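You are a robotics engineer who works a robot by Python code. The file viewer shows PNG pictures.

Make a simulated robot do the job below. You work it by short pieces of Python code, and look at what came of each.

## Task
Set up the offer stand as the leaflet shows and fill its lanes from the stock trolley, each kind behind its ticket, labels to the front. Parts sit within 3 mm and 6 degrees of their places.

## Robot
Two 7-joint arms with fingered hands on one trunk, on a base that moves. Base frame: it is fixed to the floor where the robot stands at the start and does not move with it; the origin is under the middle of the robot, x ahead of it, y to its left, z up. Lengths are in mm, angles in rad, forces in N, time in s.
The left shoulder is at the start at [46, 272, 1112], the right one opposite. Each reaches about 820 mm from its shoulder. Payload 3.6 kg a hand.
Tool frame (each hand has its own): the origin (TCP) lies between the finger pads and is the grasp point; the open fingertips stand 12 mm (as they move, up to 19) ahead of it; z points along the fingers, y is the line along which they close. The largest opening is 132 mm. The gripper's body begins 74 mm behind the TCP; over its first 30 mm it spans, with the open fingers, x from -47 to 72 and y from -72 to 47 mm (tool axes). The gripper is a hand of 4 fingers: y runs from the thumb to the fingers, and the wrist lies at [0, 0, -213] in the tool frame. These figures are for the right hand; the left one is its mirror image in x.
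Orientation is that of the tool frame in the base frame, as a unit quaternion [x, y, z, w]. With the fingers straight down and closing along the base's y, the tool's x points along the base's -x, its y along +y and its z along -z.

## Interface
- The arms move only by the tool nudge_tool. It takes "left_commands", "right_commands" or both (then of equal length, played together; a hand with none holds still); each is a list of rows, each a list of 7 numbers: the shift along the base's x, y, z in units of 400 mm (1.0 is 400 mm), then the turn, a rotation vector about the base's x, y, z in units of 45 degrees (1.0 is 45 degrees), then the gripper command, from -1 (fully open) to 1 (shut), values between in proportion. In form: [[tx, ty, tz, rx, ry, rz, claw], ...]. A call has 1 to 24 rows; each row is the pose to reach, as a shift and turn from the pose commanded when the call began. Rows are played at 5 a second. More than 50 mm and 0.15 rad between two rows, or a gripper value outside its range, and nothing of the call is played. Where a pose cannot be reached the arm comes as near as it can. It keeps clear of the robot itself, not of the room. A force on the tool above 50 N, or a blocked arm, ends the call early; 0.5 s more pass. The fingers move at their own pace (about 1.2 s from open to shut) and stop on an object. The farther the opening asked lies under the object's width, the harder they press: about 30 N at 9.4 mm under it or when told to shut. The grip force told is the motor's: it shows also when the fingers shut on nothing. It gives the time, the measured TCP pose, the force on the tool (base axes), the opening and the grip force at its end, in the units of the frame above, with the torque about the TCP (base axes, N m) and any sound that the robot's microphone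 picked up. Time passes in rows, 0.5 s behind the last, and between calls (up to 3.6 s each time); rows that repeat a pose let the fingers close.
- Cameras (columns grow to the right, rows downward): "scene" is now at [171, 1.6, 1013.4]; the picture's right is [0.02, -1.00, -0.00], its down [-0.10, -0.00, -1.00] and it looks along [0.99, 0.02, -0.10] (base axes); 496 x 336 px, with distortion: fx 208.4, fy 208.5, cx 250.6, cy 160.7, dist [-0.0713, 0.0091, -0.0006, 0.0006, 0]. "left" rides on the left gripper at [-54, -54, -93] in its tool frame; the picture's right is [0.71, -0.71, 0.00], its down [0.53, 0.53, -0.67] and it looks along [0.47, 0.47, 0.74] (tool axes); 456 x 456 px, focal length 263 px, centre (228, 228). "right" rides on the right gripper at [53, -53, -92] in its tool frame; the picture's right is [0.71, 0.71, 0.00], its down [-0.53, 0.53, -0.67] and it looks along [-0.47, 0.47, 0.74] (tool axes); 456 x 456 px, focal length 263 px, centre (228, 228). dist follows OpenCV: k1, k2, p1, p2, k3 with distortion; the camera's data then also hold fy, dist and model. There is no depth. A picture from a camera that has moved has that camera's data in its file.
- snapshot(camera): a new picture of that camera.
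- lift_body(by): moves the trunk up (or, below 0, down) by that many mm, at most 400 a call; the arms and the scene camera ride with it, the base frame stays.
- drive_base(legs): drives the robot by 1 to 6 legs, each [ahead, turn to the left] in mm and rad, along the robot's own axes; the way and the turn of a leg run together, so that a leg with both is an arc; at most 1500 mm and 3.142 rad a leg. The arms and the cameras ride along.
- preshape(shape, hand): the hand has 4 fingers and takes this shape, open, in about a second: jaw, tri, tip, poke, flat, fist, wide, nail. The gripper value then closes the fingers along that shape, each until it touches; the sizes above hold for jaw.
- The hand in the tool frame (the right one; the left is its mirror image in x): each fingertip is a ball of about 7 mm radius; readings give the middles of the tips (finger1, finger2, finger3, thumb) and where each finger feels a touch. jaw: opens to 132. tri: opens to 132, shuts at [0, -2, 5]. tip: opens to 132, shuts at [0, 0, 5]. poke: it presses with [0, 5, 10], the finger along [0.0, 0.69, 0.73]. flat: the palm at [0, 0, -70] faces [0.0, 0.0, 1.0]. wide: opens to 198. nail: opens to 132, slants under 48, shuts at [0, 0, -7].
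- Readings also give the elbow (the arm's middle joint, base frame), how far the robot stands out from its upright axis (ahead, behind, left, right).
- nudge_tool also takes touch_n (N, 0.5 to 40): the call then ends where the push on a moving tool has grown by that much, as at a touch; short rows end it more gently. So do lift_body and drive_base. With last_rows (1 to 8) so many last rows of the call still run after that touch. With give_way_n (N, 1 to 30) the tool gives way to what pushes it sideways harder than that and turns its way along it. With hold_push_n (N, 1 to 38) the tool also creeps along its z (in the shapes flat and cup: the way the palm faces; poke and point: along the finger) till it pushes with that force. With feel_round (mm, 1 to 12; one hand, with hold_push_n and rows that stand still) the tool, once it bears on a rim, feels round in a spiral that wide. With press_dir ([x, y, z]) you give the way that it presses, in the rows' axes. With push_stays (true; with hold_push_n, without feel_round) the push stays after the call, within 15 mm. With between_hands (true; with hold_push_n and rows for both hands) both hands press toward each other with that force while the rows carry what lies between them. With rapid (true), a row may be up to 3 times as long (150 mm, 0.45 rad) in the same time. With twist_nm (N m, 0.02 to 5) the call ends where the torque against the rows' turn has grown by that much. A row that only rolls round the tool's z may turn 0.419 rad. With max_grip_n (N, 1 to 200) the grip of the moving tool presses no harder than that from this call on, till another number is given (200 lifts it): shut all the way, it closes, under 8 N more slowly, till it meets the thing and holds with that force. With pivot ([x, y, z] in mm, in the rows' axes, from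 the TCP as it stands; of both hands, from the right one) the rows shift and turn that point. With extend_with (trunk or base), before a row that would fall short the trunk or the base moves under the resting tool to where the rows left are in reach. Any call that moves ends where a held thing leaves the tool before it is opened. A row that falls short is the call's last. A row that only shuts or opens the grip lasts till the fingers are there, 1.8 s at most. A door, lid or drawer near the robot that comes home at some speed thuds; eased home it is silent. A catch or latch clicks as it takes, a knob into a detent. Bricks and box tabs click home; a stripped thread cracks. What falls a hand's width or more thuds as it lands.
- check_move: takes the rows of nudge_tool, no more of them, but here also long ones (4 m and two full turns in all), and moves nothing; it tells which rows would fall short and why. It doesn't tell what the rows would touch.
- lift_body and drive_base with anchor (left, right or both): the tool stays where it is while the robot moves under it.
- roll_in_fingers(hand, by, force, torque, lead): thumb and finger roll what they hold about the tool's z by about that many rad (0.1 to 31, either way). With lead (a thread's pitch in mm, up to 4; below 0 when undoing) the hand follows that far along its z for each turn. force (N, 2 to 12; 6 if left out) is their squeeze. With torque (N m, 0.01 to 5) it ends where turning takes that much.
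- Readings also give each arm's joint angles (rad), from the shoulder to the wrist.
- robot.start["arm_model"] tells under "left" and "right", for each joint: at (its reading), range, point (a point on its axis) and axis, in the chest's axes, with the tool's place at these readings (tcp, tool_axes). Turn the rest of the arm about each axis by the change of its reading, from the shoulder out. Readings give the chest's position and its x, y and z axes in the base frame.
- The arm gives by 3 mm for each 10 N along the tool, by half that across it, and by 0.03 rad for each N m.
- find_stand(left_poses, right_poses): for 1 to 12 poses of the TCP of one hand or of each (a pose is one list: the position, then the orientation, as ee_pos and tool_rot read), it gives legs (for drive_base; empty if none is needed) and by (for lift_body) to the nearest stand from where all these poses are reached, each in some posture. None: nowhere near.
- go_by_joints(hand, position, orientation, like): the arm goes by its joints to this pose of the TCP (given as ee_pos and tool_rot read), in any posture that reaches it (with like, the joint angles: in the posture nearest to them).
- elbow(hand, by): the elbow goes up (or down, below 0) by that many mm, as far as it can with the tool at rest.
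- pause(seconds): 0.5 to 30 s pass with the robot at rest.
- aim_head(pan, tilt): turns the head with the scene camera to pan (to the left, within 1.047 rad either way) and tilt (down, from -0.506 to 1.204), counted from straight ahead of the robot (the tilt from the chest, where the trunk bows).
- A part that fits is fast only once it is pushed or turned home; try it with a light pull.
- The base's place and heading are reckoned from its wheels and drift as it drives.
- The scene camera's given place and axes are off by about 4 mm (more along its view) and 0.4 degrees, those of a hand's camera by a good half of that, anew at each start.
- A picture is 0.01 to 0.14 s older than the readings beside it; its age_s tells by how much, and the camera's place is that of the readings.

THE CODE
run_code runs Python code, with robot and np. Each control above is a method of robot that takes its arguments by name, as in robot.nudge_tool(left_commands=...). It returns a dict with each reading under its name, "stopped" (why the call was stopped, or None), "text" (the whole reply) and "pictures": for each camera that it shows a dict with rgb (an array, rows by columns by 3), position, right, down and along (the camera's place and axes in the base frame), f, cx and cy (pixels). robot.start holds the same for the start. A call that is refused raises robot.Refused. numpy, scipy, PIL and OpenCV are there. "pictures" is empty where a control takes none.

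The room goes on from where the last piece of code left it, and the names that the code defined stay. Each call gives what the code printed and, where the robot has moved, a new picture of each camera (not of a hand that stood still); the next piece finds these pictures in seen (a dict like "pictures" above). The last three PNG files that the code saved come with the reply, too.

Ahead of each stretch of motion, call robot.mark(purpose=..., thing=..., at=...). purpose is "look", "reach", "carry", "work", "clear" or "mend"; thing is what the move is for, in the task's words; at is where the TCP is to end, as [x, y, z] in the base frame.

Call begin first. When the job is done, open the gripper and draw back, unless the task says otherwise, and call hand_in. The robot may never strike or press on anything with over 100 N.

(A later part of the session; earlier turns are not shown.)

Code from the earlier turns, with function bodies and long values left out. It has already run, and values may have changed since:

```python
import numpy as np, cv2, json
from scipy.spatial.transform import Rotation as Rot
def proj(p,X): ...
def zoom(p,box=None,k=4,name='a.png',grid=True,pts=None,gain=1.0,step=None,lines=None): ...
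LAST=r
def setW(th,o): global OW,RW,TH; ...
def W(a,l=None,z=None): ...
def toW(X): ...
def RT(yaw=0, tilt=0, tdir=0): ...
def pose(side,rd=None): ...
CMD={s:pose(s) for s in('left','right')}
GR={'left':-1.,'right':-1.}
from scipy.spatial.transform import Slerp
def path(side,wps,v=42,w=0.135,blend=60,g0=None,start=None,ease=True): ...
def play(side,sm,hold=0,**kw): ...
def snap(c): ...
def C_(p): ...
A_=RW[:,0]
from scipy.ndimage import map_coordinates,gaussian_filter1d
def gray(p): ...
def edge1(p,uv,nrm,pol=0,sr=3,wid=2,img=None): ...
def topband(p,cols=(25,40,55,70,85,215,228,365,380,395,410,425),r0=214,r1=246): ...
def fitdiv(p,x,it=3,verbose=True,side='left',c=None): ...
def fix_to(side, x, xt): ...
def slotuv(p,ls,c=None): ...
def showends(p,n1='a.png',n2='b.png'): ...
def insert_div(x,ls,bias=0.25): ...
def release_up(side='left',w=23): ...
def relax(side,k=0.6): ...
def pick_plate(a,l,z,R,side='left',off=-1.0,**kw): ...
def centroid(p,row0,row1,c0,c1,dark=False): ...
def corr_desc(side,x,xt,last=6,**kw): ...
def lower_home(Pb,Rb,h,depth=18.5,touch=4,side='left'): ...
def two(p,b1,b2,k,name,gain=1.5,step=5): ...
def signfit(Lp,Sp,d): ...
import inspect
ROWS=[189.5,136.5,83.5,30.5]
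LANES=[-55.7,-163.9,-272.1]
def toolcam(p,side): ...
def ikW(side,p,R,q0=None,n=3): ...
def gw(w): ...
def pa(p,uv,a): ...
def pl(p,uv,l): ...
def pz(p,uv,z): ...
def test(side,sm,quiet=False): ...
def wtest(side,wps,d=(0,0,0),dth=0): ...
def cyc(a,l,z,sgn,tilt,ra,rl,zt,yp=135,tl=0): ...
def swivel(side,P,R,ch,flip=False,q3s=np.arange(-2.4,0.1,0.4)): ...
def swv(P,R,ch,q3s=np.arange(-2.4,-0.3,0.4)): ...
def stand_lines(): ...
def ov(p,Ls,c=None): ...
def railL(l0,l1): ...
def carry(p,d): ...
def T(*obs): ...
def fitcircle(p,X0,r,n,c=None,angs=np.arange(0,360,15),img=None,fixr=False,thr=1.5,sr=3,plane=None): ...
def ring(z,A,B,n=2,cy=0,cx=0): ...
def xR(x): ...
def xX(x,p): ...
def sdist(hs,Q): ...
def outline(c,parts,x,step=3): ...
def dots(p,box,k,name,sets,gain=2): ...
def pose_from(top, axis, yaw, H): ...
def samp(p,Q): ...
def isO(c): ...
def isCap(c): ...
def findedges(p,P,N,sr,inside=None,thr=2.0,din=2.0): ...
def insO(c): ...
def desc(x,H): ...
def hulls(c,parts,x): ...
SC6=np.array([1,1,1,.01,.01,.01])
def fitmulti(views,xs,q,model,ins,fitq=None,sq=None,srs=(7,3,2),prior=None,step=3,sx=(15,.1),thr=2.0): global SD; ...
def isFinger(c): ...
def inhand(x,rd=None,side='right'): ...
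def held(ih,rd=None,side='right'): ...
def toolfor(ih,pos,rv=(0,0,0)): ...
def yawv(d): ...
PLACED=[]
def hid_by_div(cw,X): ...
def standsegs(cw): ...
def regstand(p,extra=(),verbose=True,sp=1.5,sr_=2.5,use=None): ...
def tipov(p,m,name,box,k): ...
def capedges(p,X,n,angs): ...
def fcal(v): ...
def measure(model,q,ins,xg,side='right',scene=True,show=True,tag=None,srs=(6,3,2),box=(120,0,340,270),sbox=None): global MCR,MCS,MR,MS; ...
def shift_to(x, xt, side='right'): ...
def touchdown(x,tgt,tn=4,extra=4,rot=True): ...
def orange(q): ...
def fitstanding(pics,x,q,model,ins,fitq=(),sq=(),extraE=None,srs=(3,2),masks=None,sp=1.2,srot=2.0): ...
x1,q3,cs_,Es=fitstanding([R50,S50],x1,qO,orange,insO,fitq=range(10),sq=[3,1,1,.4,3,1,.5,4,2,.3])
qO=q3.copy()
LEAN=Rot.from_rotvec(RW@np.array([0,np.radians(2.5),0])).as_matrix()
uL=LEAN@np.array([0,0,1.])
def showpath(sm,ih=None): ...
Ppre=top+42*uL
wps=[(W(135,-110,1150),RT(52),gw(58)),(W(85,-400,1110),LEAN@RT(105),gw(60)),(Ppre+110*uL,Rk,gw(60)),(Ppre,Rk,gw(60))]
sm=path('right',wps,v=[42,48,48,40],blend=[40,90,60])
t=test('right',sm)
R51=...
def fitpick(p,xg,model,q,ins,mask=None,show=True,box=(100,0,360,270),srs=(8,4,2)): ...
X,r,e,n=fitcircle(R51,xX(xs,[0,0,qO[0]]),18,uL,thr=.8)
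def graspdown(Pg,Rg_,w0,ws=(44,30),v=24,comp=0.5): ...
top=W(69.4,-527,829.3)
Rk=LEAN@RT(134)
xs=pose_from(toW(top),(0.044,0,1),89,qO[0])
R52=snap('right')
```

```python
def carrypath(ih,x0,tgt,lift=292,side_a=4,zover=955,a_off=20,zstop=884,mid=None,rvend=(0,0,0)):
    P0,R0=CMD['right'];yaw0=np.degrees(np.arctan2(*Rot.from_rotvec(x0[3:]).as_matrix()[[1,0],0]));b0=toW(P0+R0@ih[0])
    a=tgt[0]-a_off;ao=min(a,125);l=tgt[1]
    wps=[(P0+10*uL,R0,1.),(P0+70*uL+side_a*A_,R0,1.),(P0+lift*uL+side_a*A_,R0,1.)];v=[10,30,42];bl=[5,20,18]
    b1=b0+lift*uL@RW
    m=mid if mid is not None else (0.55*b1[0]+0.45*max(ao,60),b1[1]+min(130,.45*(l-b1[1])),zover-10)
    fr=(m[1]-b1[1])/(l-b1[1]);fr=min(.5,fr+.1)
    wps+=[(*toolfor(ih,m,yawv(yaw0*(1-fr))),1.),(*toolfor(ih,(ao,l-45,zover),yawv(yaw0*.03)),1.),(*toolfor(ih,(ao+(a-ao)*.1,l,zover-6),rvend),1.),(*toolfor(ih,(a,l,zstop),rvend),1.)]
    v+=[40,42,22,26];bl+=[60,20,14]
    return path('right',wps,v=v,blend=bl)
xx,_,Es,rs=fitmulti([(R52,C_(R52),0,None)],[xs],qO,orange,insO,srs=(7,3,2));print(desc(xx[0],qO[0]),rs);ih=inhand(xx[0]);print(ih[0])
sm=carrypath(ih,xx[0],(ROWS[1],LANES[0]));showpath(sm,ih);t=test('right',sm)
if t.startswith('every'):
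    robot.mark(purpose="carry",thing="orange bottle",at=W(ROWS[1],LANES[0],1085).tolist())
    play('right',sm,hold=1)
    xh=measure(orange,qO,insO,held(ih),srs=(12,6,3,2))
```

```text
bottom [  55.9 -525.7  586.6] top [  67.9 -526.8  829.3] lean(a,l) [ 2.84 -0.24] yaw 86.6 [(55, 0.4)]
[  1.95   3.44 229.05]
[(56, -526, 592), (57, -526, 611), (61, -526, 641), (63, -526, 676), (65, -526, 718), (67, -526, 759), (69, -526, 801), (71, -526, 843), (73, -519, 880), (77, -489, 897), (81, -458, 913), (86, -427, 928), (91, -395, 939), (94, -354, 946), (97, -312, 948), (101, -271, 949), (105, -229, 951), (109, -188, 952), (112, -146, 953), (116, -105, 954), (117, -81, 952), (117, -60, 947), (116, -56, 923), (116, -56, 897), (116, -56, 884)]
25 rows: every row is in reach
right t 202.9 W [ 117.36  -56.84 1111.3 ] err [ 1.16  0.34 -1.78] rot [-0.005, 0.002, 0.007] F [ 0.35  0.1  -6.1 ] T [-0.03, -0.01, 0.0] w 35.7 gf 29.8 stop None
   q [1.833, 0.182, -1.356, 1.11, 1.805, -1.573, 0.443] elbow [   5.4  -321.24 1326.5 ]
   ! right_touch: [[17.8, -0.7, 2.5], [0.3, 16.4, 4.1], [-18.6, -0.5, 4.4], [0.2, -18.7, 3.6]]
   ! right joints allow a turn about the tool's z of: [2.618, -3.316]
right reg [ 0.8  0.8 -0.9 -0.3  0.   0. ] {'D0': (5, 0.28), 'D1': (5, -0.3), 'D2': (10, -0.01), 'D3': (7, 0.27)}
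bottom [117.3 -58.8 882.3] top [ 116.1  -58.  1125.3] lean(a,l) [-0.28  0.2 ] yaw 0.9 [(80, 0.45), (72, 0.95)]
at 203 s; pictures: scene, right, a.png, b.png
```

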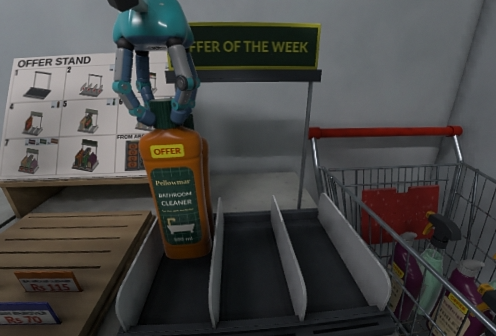

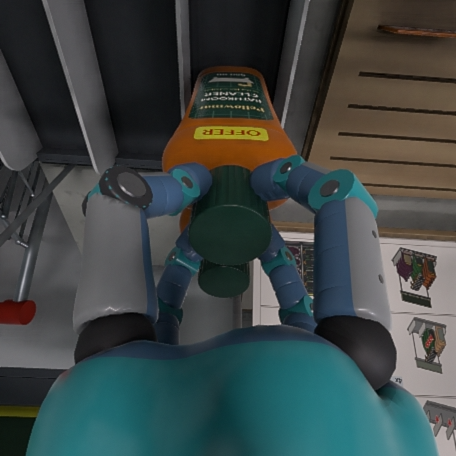

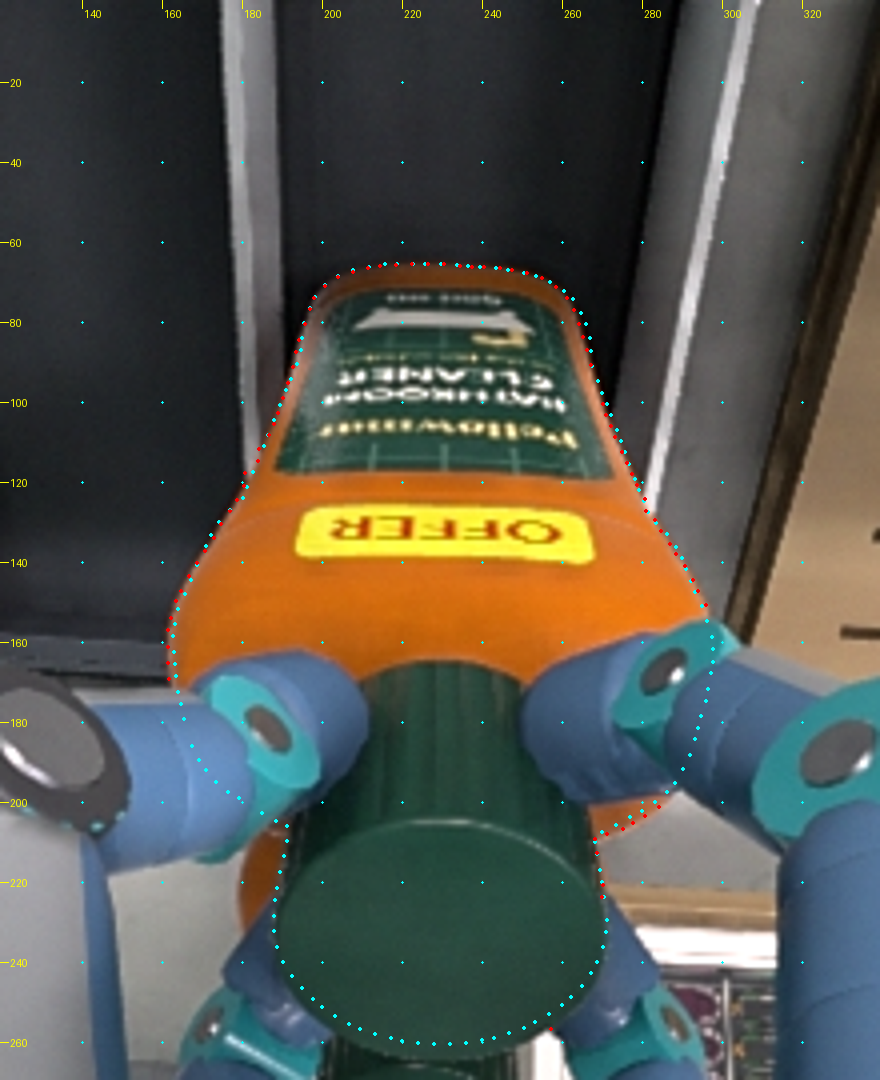

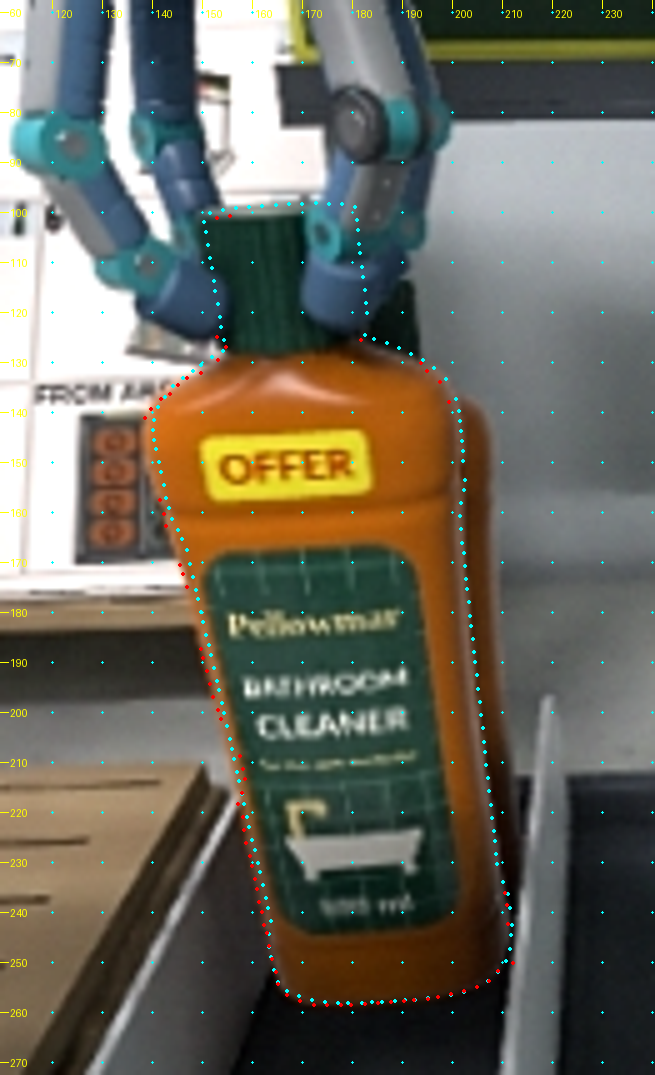

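```python
def curvesO(q):
    t=np.linspace(0,2*np.pi,28,endpoint=False);r=q[9]-.15
    X=np.c_[r*np.cos(t),r*np.sin(t),np.full(len(t),q[0])];Tn=np.c_[-np.sin(t),np.cos(t),0*t];return X,Tn
CURVES={}
CURVES['orange']=curvesO
def curveobs(p,c,cur,x,sr,thr=1.2):
    X,Tn=cur;a=proj(c,xX(x,X));b=proj(c,xX(x,X+.5*Tn));t=b-a;t/=np.linalg.norm(t,axis=1)[:,None];N=np.c_[-t[:,1],t[:,0]]
    s=np.arange(-sr-2,sr+2.01,.25);Q=a[:,None,None]+s[None,:,None,None]*N[:,None,None]+np.array([-1,0,1.])[None,None,:,None]*t[:,None,None]
    v=samp(p,Q).mean(2);d=np.linalg.norm(gaussian_filter1d(v,4,axis=1,order=1),axis=2)*4;d=d*(np.abs(s)<=sr);i=d.argmax(1)
    g=(d.max(1)>thr)&(np.abs(s[i])<sr-.2)&(a[:,1]>3)&(a[:,0]>3)&(a[:,0]<p['rgb'].shape[1]-4)
    return np.where(g)[0],(a+s[i][:,None]*N)[g],N[g]
def fitmulti(views,xs,q,model,ins,fitq=None,sq=None,srs=(7,3,2),prior=None,step=3,sx=(15,.1),thr=2.0,ssig=1.3):
    xs=[np.array(x,float) for x in xs];q=np.array(q,float);q0=q.copy();fitq=list(fitq or []);x00=[x.copy() for x in xs]
    sq=np.array(sq if fitq else [],float);nx=6*len(xs);cv=CURVES.get(model.__name__)
    for sr in srs:
        Es=[];Cs=[]
        for p,c,k,mask in views:
            P,N,I=outline(c,model(q),xs[k],step if p['cam']!='scene' else 2);E,g=findedges(p,P,N,sr if p['cam']!='scene' else max(2,sr*.6),ins,thr=thr)
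            if mask is not None and len(E): E=E[np.array([bool(mask(e)) for e in E])]
            Es.append(E)
            if cv and p['cam']!='scene':
                i,Q,Nn=curveobs(p,c,cv(q),xs[k],min(sr+1,6))
                if mask is not None and len(i): m_=np.array([bool(mask(e)) for e in Q]);i,Q,Nn=i[m_],Q[m_],Nn[m_]
                if len(i): Cs.append((c,k,i,Q,Nn))
        ne=sum(len(E) for E in Es)+sum(len(c[2]) for c in Cs)
        def f(v):
            qq=q0.copy();qq[fitq]=q0[fitq]+v[nx:]*sq;m=model(qq);X=v[:nx].reshape(-1,6)*SC6
            r=[sdist(hulls(c,m,X[k]),E)/(.6 if p['cam']!='scene' else ssig) for (p,c,k,_),E in zip(views,Es) if len(E)]
            r+=[((proj(c,xX(X[k],cv(qq)[0][i]))-Q)*Nn).sum(1)/.7 for c,k,i,Q,Nn in Cs]
            r.append(v[nx:]*1.5)
            r+= [np.r_[(X[k]-x00[k])[:3]/sx[0],(X[k]-x00[k])[3:]/sx[1]] for k in range(len(xs))]
            if prior: r.append(prior(X))
            return np.concatenate(r)
        v=np.r_[(np.array(xs)/SC6).ravel(),(q-q0)[fitq]/sq]
        for it in range(5):
            r=f(v);J=np.array([(f(v+e*.03)-r)/.03 for e in np.eye(len(v))]).T
            w=np.ones(len(r));w[:ne]=1/(1+(r[:ne]/max(1.2,sr/(it+1)))**2)
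            Hs=J.T@(J*w[:,None]);dv=-np.linalg.solve(Hs+.05*np.eye(len(v)),J.T@(w*r))
            m_=max(1,np.abs(dv[nx:]).max()/.7 if fitq else 0,np.abs(dv).max()/6);v=v+dv/m_
            if np.abs(dv).max()<.03: break
        xs=list(v[:nx].reshape(-1,6)*SC6);q[fitq]=q0[fitq]+v[nx:]*sq
    global SD,LASTC;SD=np.sqrt(np.diag(np.linalg.inv(Hs)));LASTC=Cs
    rs=[(len(E),round(float(np.median(np.abs(sdist(hulls(c,model(q),xs[k]),E)))),2)) for (p,c,k,_),E in zip(views,Es) if len(E)]
    return xs,q,Es,rs
def free_px(a):
    u,v=a
    return v<150 or ((u<78 or u>385) and v<300) or (v<163 and 100<u<160)
src=inspect.getsource(regstand).replace("if p['cam']!='scene' and a[1]>150: continue","if p['cam']!='scene' and not free_px(a): continue")
exec(src)
xh=measure(orange,qO,insO,xh,srs=(5,3,2));print([len(c[2]) for c in LASTC])
```

```text
right reg [ 0.8  0.7 -0.9 -0.2  0.1 -0.5] {'Bin': (10, -0.0), 'D0': (5, 0.33), 'D1': (4, -0.32), 'D2': (10, 0.03), 'D3': (7, 0.28)}
bottom [116.8 -59.3 884.8] top [ 116.3  -58.1 1127.8] lean(a,l) [-0.12  0.27] yaw 2.3 [(78, 0.34), (67, 1.2)]
[25]
at 203 s; pictures: a.png, b.png
```

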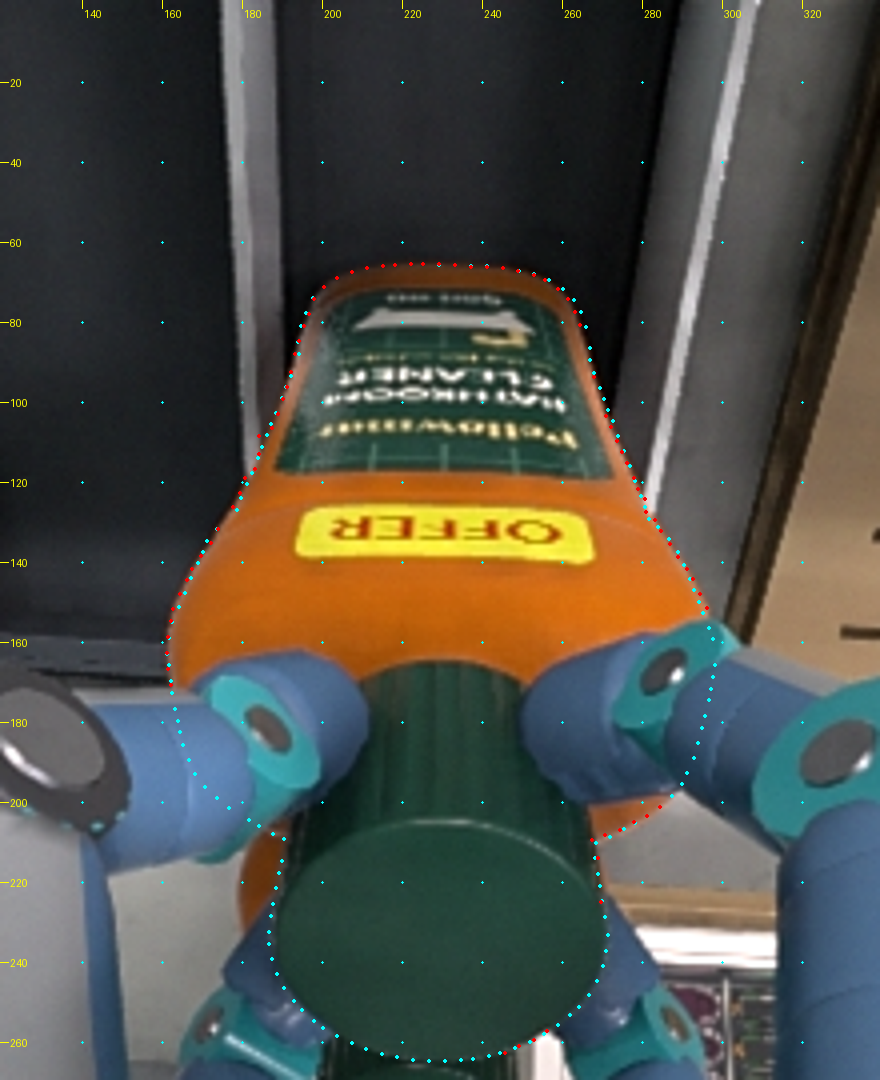

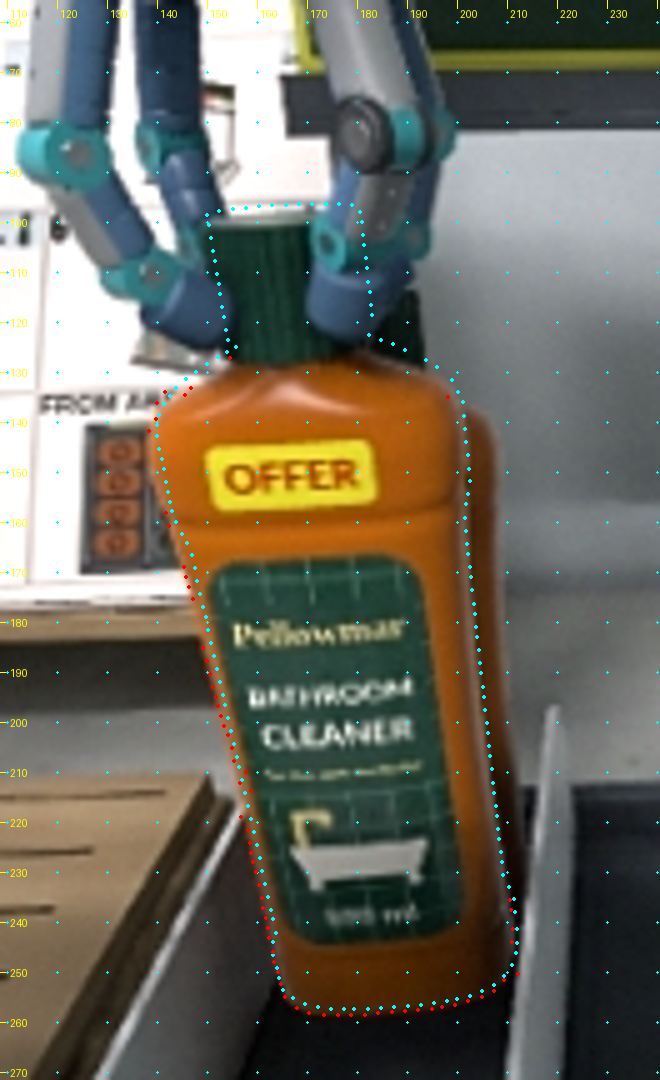

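```python
def approach(x,tgt,h=4.5,zb=-2.3,tn=3,v=9):
    x=x.copy();x[2]+=zb
    P,R=shift_to(x,[tgt[0],tgt[1],853.5+h,0,0,0]);P0=CMD['right'][0]
    Pm=P+np.array([0,0,min(7,max(0,(P0-P)[2]*.3))])
    sm=path('right',[(Pm,R,GR['right']),(P,R,GR['right'])],v=v,blend=4)
    return play('right',sm,hold=1,touch_n=tn)
ih=inhand(xh)
approach(xh,(ROWS[1],-56.0))
xh=measure(orange,qO,insO,held(ih),srs=(4,2))
```

```text
right t 205.1 W [ 135.76  -55.04 1090.2 ] err [-0.68  0.01  1.64] rot [-0.002, -0.005, 0.011] F [-0.69 -0.51 -5.5 ] T [-0.03, -0.02, -0.03] w 36.2 gf 30.0 stop None
   q [1.796, 0.134, -1.375, 1.007, 1.773, -1.543, 0.412] elbow [   6.97 -315.55 1309.3 ]
   ! right_touch: [[17.9, -0.3, 2.9], [0.1, 17.5, 3.8], [-18.4, 0.5, 4.5], [-0.3, -19.6, 4.1]]
   ! right joints allow a turn about the tool's z of: [2.618, -3.316]
right reg [ 0.9  1.5 -1.4 -0.5 -0.1 -0.2] {'Bin': (10, 0.1), 'D0': (5, 0.39), 'D1': (5, -0.4), 'D2': (9, 0.28), 'D3': (3, 0.58)}
bottom [136.1 -55.8 861.7] top [ 135.5  -54.4 1104.7] lean(a,l) [-0.14  0.33] yaw 0.6 [(75, 0.31), (59, 0.97)]
at 205 s; pictures: scene, right, a.png, b.png
```

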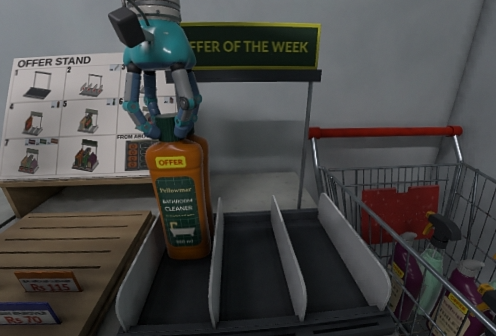

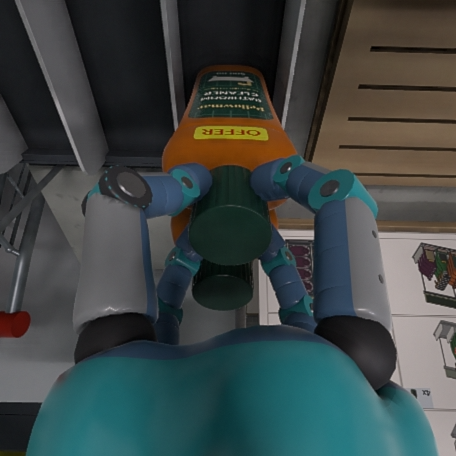

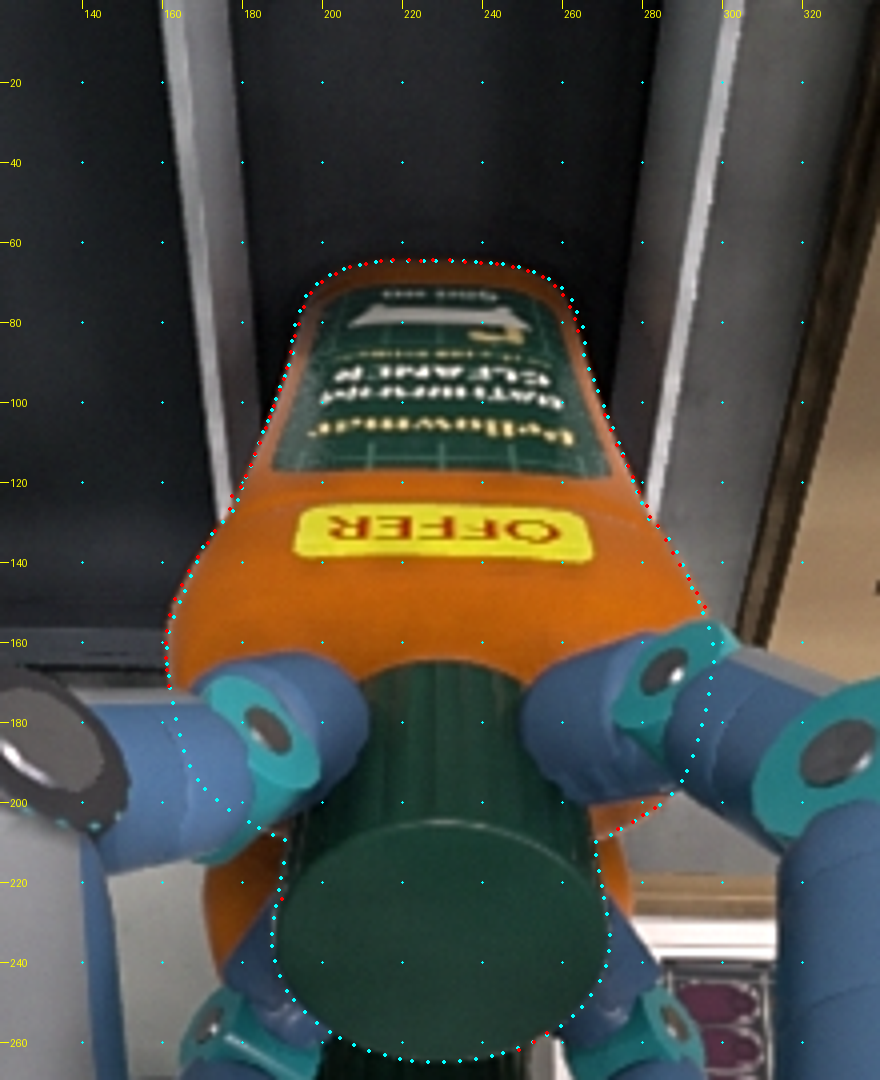

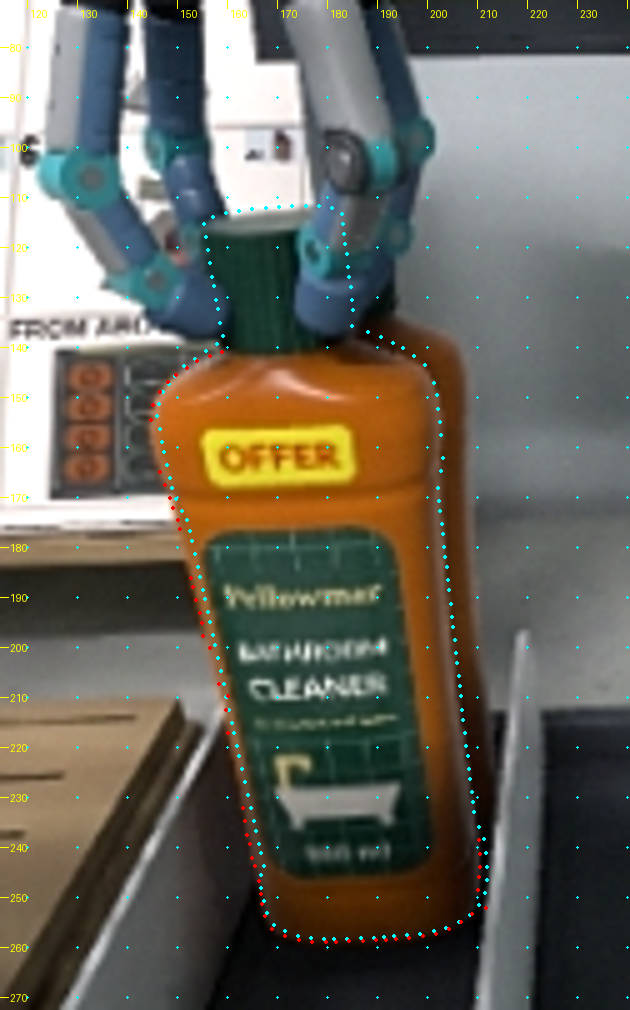

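```python
def touchdown(x,tgt,tn=4,extra=4,zb=-2.3,k=0.7):
    x=x.copy();x[2]+=zb;h=max(x[2]-853.5,1);P,R=CMD['right']
    d=RW@np.array([tgt[0]-x[0],tgt[1]-x[1],0])*k
    zs=[min(3,h*.6)]+list(np.arange(min(3,h*.6)+1.6,h+extra+1.5,1.6))
    sm=[(P+d-[0,0,z],R,GR['right']) for z in zs];t=test('right',sm,True)
    if not t.startswith('every'): print(t)
    ok=play('right',sm,touch_n=tn)
    return (not ok) and bool(LAST['stopped'])
def letgo(thing,w=50,up=36,back=0,lat=0):
    P,R=CMD['right'];g=gw(w);e=RW@np.array([-back,lat,0.])
    robot.mark(purpose="clear",thing=thing,at=(P+e+[0,0,up]).tolist())
    return play('right',[(P,R,g)]*3+[(P+e*.3+[0,0,3],R,g),(P+e*.5+[0,0,up*.42],R,g),(P+e+[0,0,up],R,g)])
if touchdown(xh,(ROWS[1],-56.0)):
    xt_=measure(orange,qO,insO,held(ih),srs=(4,2),show=False)
    if abs(xt_[0]-ROWS[1])<1.8 and abs(xt_[1]+56)<1.8:
        letgo('orange bottle',back=3)
        Rp_=snap('right');Sp_=snap('scene')
        x2,_,cs_,Es=fitstanding([Rp_,Sp_],xt_,qO,orange,insO)
        dots(Rp_,(130,30,330,290),4,'a.png',[(outline(cs_[0],orange(qO),x2)[0],'cyan'),(Es[0],'red')],gain=1.6)
```

```text
right t 206.9 W [ 137.34  -54.72 1082.5 ] err [0. 0. 0.] rot [0.0, 0.0, 0.0] F [ 0.38 -0.44 -2.5 ] T [-0.04, 0.08, -0.01] w 36.1 gf 29.7 stop stopped in row 6 (right hand): the force on the tool changed by as much as was asked; the commanded pose now lies on the row's line, as far along as the tool got
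   q [1.805, 0.133, -1.41, 1.0, 1.799, -1.52, 0.401] elbow [   9.43 -311.62 1304.9 ]
   ! right_touch: [[18.3, 0.2, 3.2], [0.8, 18.3, 3.8], [-18.0, -0.4, 4.2], [-0.7, -18.9, 4.0]]
   ! right joints allow a turn about the tool's z of: [2.618, -3.316]
   ! stopped in row 6 (right hand): the force on the tool changed by as much as was asked; the commanded pose now lies on the row's line, as far along as the tool got
right reg [ 1.1  1.7 -1.6 -0.5 -0.1 -0.1] {'Bin': (10, 0.01), 'D0': (5, 0.4), 'D1': (5, -0.3), 'D2': (9, 0.19), 'D3': (3, 0.59)}
bottom [137.  -54.6 855.4] top [ 136.5  -54.8 1098.4] lean(a,l) [-0.12 -0.04] yaw 0.3 [(76, 0.37), (56, 0.8)]
right t 209.4 W [ 135.25  -55.61 1119.1 ] err [ 0.91 -0.89  0.6 ] rot [-0.0, -0.0, -0.0] F [ 0.28 -0.09  0.5 ] T [-0.02, 0.01, 0.02] w 50.1 gf 0.1 stop None
   q [1.855, 0.152, -1.365, 0.993, 1.822, -1.581, 0.401] elbow [   5.91 -308.88 1325.6 ]
   ! right joints allow a turn about the tool's z of: [2.618, -3.316]
a 137.3 l -54.3 yaw 0.1 sd [0.41 0.39 1.6 ] cams [0.6, 1.1, -0.9, 1.2, -1.6, -1.6, 1.0, 0.4, -0.1, 0.7, -3.6, 2.2] [(62, 0.4), (74, 0.39)]
at 209 s; pictures: scene, right, a.png
```

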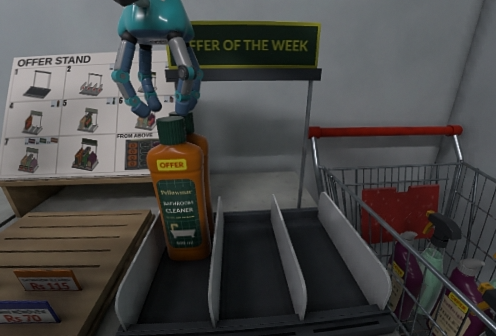

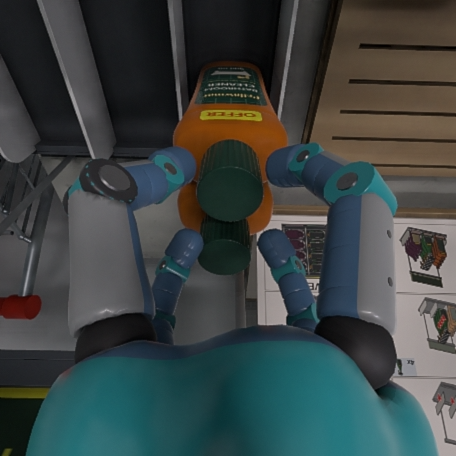

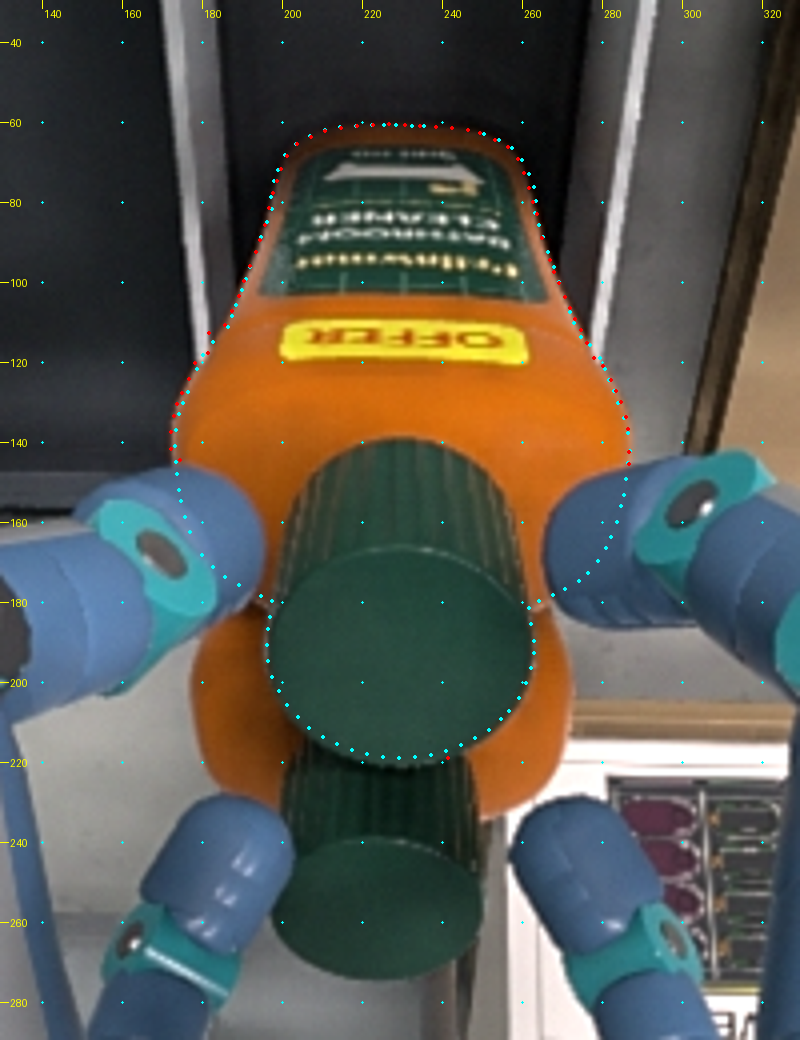

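```python
PLACED.append((orange(qO),x2.copy()))
def goto_pick(top,Rk,w0,thing,zclear=1150,pre=42,yaw_mid=None,depth=14):
    P0,R0=CMD['right'];p0=toW(P0);tw=toW(top);sl=Slerp([0,1],Rot.from_matrix([R0,Rk]))
    Ppre=top+pre*uL;w1=np.array([min(p0[0],135) if p0[0]>60 else p0[0]+10,p0[1]-55,max(zclear,p0[2]+12)])
    w2=np.array([.45*w1[0]+.55*max(tw[0],-20),min(-400,.35*w1[1]+.65*tw[1]),1105])
    wps=[(W(w1),sl(.08).as_matrix(),gw(w0)),(W(w2),sl(.65).as_matrix(),gw(w0)),(Ppre+110*uL,Rk,gw(w0)),(Ppre,Rk,gw(w0))]
    sm=path('right',wps,v=[40,48,48,38],blend=[30,90,60]);showpath(sm);t=test('right',sm)
    if not t.startswith('every'): return False
    robot.mark(purpose="reach",thing=thing,at=(top-depth*uL).tolist())
    return play('right',sm,hold=1)
top=W(-30,-619,834.5);Rk=LEAN@RT(135)
if goto_pick(top,Rk,60,'orange bottle'):
    R53=snap('right');xs=fitpick(R53,pose_from(toW(top),(0.044,0,1),90,qO[0]),orange,qO,insO)
```

```text
[(134, -71, 1128), (133, -105, 1144), (125, -148, 1145), (113, -191, 1139), (102, -235, 1133), (91, -278, 1127), (80, -322, 1121), (69, -365, 1115), (57, -408, 1106), (44, -449, 1091), (30, -488, 1072), (15, -524, 1050), (1, -560, 1026), (-13, -594, 999), (-22, -614, 965), (-26, -619, 930), (-27, -619, 894), (-28, -619, 876)]
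18 rows: every row is in reach
right t 214.1 W [ -26.05 -619.6   876.  ] err [ 2.12 -0.6  -0.46] rot [-0.003, -0.005, -0.007] F [ 0.   -0.63 -0.8 ] T [0.0, 0.01, 0.01] w 60.3 gf 0.1 stop None
   q [0.836, 1.653, -1.471, 1.997, 1.44, -0.927, -1.775] elbow [-217.19 -721.44 1275.2 ]
   ! right joints allow a turn about the tool's z of: [4.712, -1.222]
bottom [ -42.3 -619.6  592.3] top [ -31.3 -619.7  835.1] lean(a,l) [ 2.58 -0.01] yaw 94.1 [(55, 0.36)] [0.4 0.3 0.4 0.2 0.2 1.2]
at 214 s; pictures: scene, right, a.png
```

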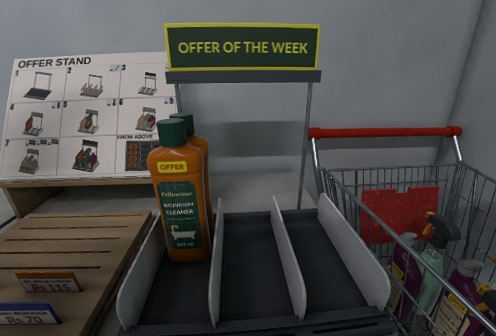

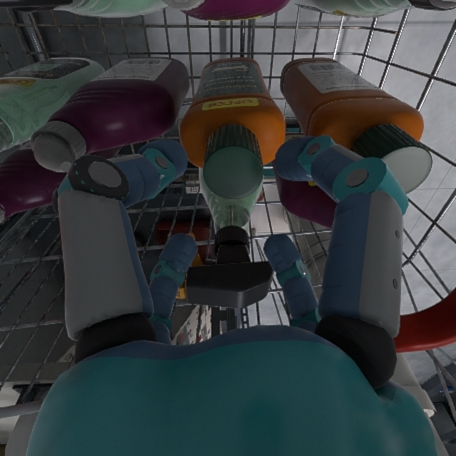

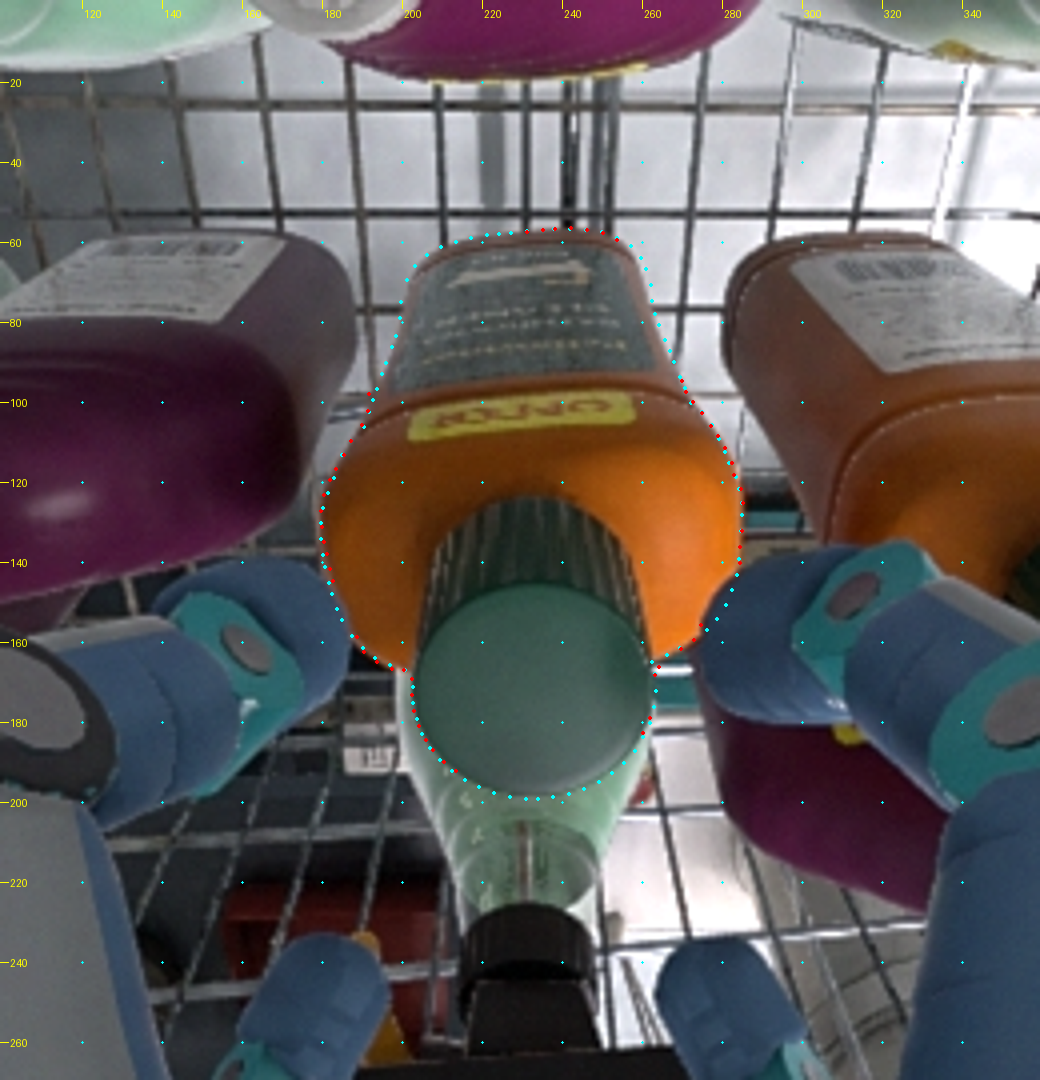

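```python
def yaw_of(x): R=Rot.from_rotvec(x[3:]).as_matrix();return np.degrees(np.arctan2(R[1,0],R[0,0]))
def gripped(wlo,whi):
    return len(LAST.get('right_touch',[]))==4 and wlo<LAST['right_grip_width']<whi and LAST['right_grasp_force']>15 and not LAST['stopped']
def pick_orange(xs,row,**kw):
    global ih,xh,R54
    top=xX(xs,[0,0,qO[0]-1]);Rk=LEAN@RT(45+yaw_of(xs))
    graspdown(top-14*uL,Rk,60)
    R54=snap('right');xx,_,Es,rs=fitmulti([(R54,C_(R54),0,None)],[xs],qO,orange,insO,srs=(7,3,2));print(desc(xx[0],qO[0]),rs);ih=inhand(xx[0]);print(ih[0])
    if not gripped(31,39): print('grip?');return
    sm=carrypath(ih,xx[0],(ROWS[row],LANES[0]),**kw);showpath(sm,ih);t=test('right',sm)
    if t.startswith('every'):
        robot.mark(purpose="carry",thing="orange bottle",at=W(ROWS[row],LANES[0],1085).tolist())
        play('right',sm,hold=1)
        xh=measure(orange,qO,insO,held(ih),srs=(12,6,3,2))
pick_orange(xs,2,lift=298,side_a=0,a_off=16,zstop=878)
```

```text
right t 218.0 W [ -31.58 -620.71  818.3 ] err [ 1.46 -1.34 -1.8 ] rot [-0.004, -0.001, -0.009] F [0.22 0.35 0.3 ] T [0.02, -0.04, -0.03] w 35.5 gf 28.2 stop None
   q [0.752, 1.532, -1.508, 1.89, 1.342, -0.836, -1.806] elbow [-204.17 -714.27 1237.4 ]
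   ! right_touch: [[16.8, -0.1, 3.7], [0.5, 19.1, 4.2], [-18.4, 0.4, 3.4], [-0.8, -18.4, 3.9]]
   ! right joints allow a turn about the tool's z of: [4.887, -1.222]
[[21.4, 0.5, 3.3], [0.1, 21.8, 4.3], [-22.2, 0.2, 3.9], [0.2, -20.7, 3.8]]
bottom [ -43.3 -619.5  591.3] top [ -33.1 -618.3  834.1] lean(a,l) [2.41 0.3 ] yaw 94.1 [(47, 0.64)]
[ -0.1    2.77 227.24]
[(-45, -617, 598), (-44, -617, 617), (-43, -617, 646), (-41, -617, 681), (-39, -617, 722), (-38, -617, 763), (-36, -617, 804), (-34, -617, 845), (-32, -615, 885), (-22, -588, 903), (-12, -557, 916), (-1, -526, 928), (9, -495, 938), (17, -457, 944), (23, -417, 947), (29, -376, 948), (34, -335, 949), (40, -295, 950), (46, -254, 951), (52, -214, 952), (57, -173, 953), (63, -133, 954), (67, -96, 954), (68, -75, 952), (68, -57, 941), (67, -56, 916), (67, -56, 891), (67, -56, 878)]
28 rows: every row is in reach
right t 225.8 W [  64.3   -58.64 1104.5 ] err [-0.69 -0.95 -0.73] rot [-0.005, 0.002, -0.007] F [-1.61  0.22 -5.4 ] T [0.02, 0.0, -0.01] w 35.5 gf 30.4 stop None
   q [1.84, 0.25, -1.372, 1.388, 1.822, -1.499, 0.719] elbow [  12.55 -342.89 1336.  ]
   ! right_touch: [[17.4, -0.1, 3.3], [-0.2, 18.3, 2.3], [-19.0, 0.3, 3.7], [-0.2, -17.8, 4.2]]
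   ! right joints allow a turn about the tool's z of: [2.443, -3.665]
right reg [ 0.3  0.6 -1.8 -0.2 -0.3 -0.6] {'Bin': (2, 0.08), 'D0': (4, 0.22), 'D1': (3, -0.47), 'D2': (9, 0.02), 'D3': (10, 0.22), 'Fin': (1, 0.12)}
bottom [ 65.6 -57.7 878.6] top [  64.8  -59.1 1121.7] lean(a,l) [-0.2  -0.33] yaw -0.8 [(74, 0.4), (31, 1.45)]
at 226 s; pictures: scene, right, a.png, b.png
```

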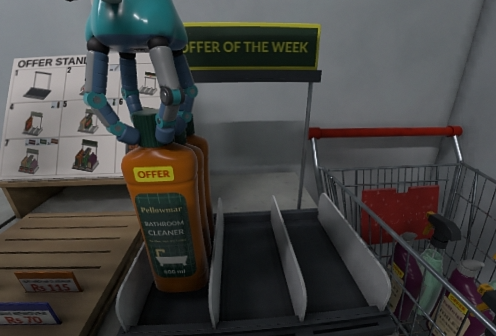

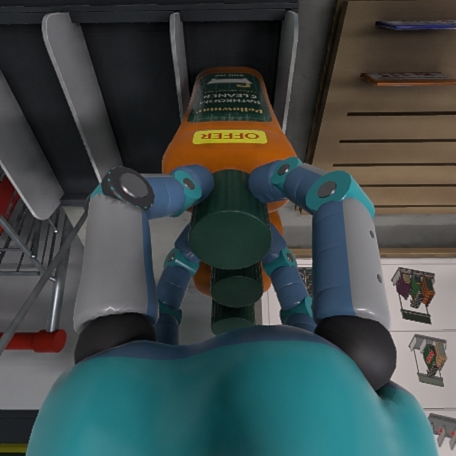

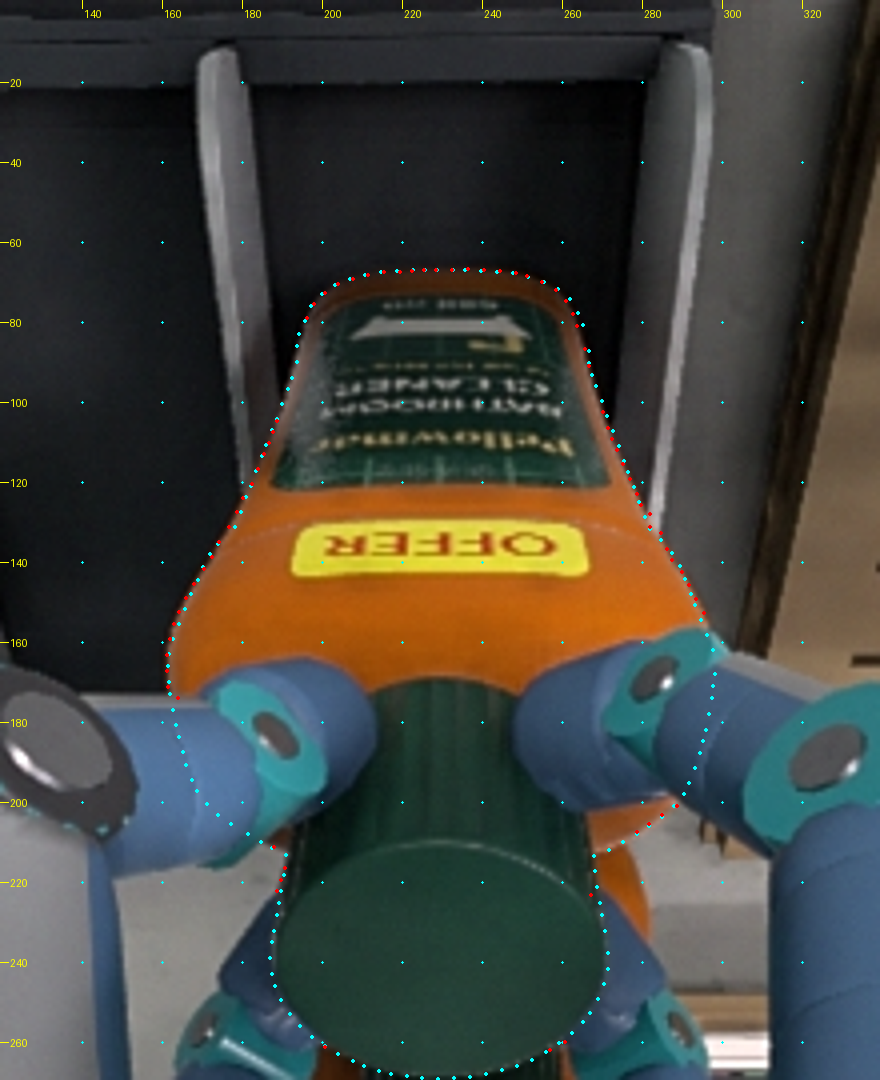

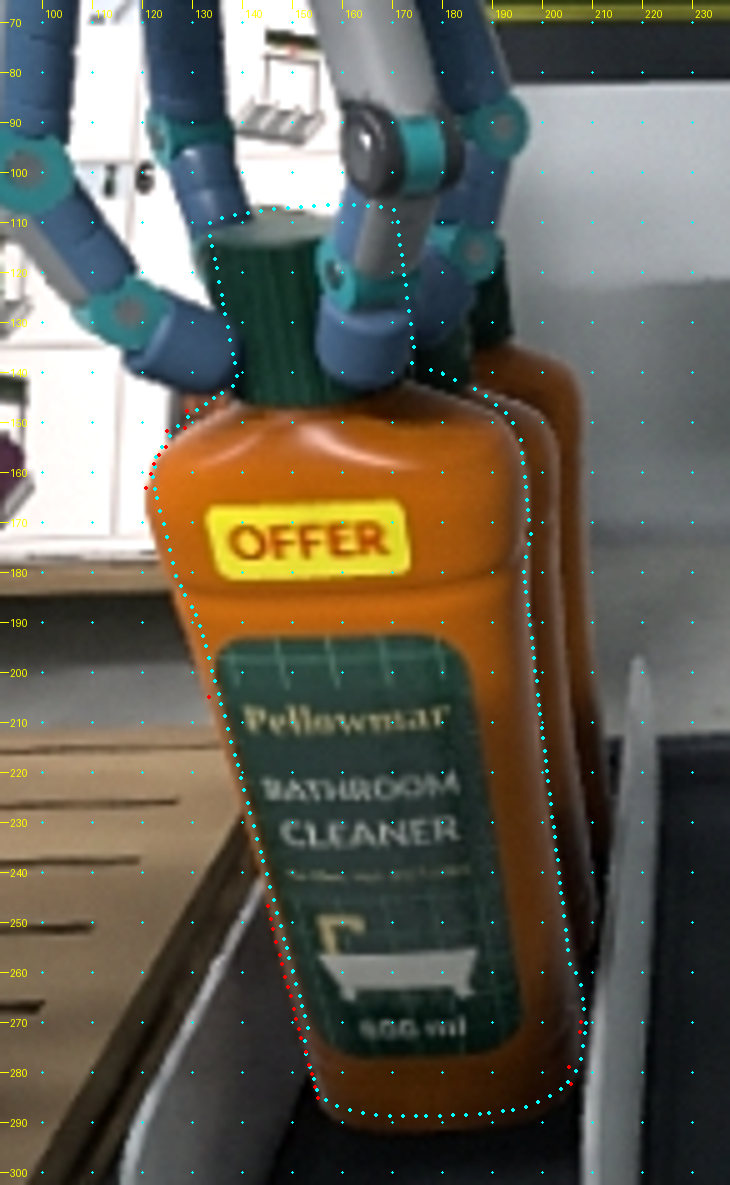

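```python
Ls=[[(a,5,z),(a,-333,z)] for a,z in[(2.2,871.5),(-10,871.5),(-17.5,867.5)]]
zoom(MR,(20,0,320,60),5,'a.png',gain=3.2,lines=ov(MR,Ls,MCR))
for l in (-30,-55,-80,-140,-165,-190,-250):
    a=proj(MCR,W(2.2,l,871.5))[0];q,s=edge1(MR,a,(0,1),-1,6);print(l,a.round(1),q,round(s,2),pz(MCR,q,871.5) if q is not None else None)
```

```text
-30 [258.1  15.9] [258.05  19.51] 10.29 [  4.97 -29.83 871.5 ]
-55 [232.5  16.3] [232.5   19.65] 10.17 [  4.74 -55.01 871.5 ]
-80 [207.   16.8] [207.01  20.39] 9.7 [  4.97 -80.19 871.5 ]
-140 [146.   17.8] [146.05  21.25] 9.2 [   4.83 -140.58  871.5 ]
-165 [120.7  18.3] [120.74  21.69] 6.1 [   4.83 -165.75  871.5 ]
-190 [95.5 18.7] [95.48 21.73] 9.17 [   4.52 -190.82  871.5 ]
-250 [35.1 19.8] [35.07 22.67] 8.12 [   4.45 -251.14  871.5 ]
at 226 s; pictures: a.png
```

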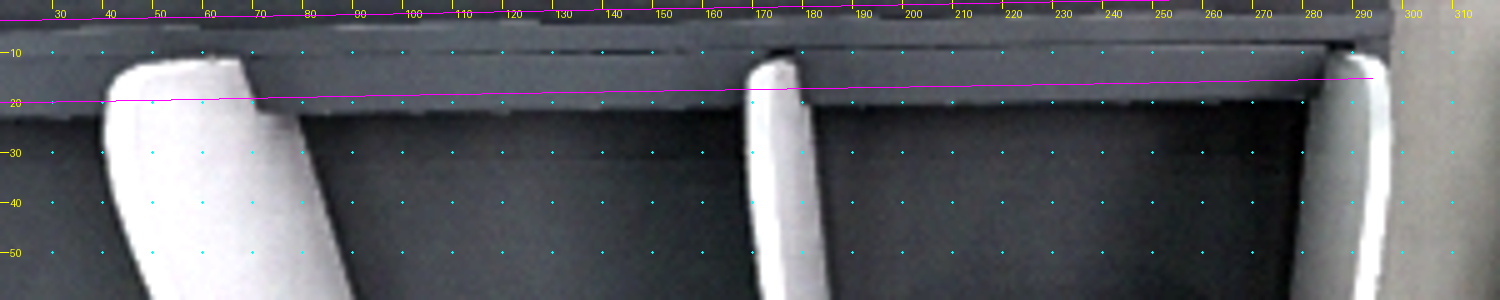

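```python
R55,S55=MR,MS;c=C_(R55);print(toW(c['position']),R55['f'],R55['cx'],R55['cy'])
Ls=[[(a,5,z),(a,-333,z)] for a,z in[(217.8,871.5),(217.8,853.5),(230.5,871.5)]]
zoom(R55,(20,160,120,230),11,'a.png',gain=3.2,lines=ov(R55,Ls,c))
zoom(R55,(20,160,120,230),11,'b.png',gain=3.2)
for x in (x1,x2):
    X,r,e,n=fitcircle(R55,xX(x,[0,0,243]),18,np.array([0,0,1.]),c=c,angs=np.arange(0,360,12),thr=.7,sr=5);print(toW(X),r,e,n)
dots(R55,(170,250,300,345),8,'c.png',[(proj(c,xX(x,curvesO(qO)[0])),'cyan') for x in (x1,x2)],gain=2)
```

```text
[ -14.23  -58.72 1199.97] 262.9 228.0 228.0
[ 190.52  -54.75 1096.5 ] 21.92995759714098 1.2274258057069396 26
[ 136.74  -55.68 1096.5 ] 18.089013595759063 0.5211814748627537 30
at 226 s; pictures: a.png, b.png, c.png
```

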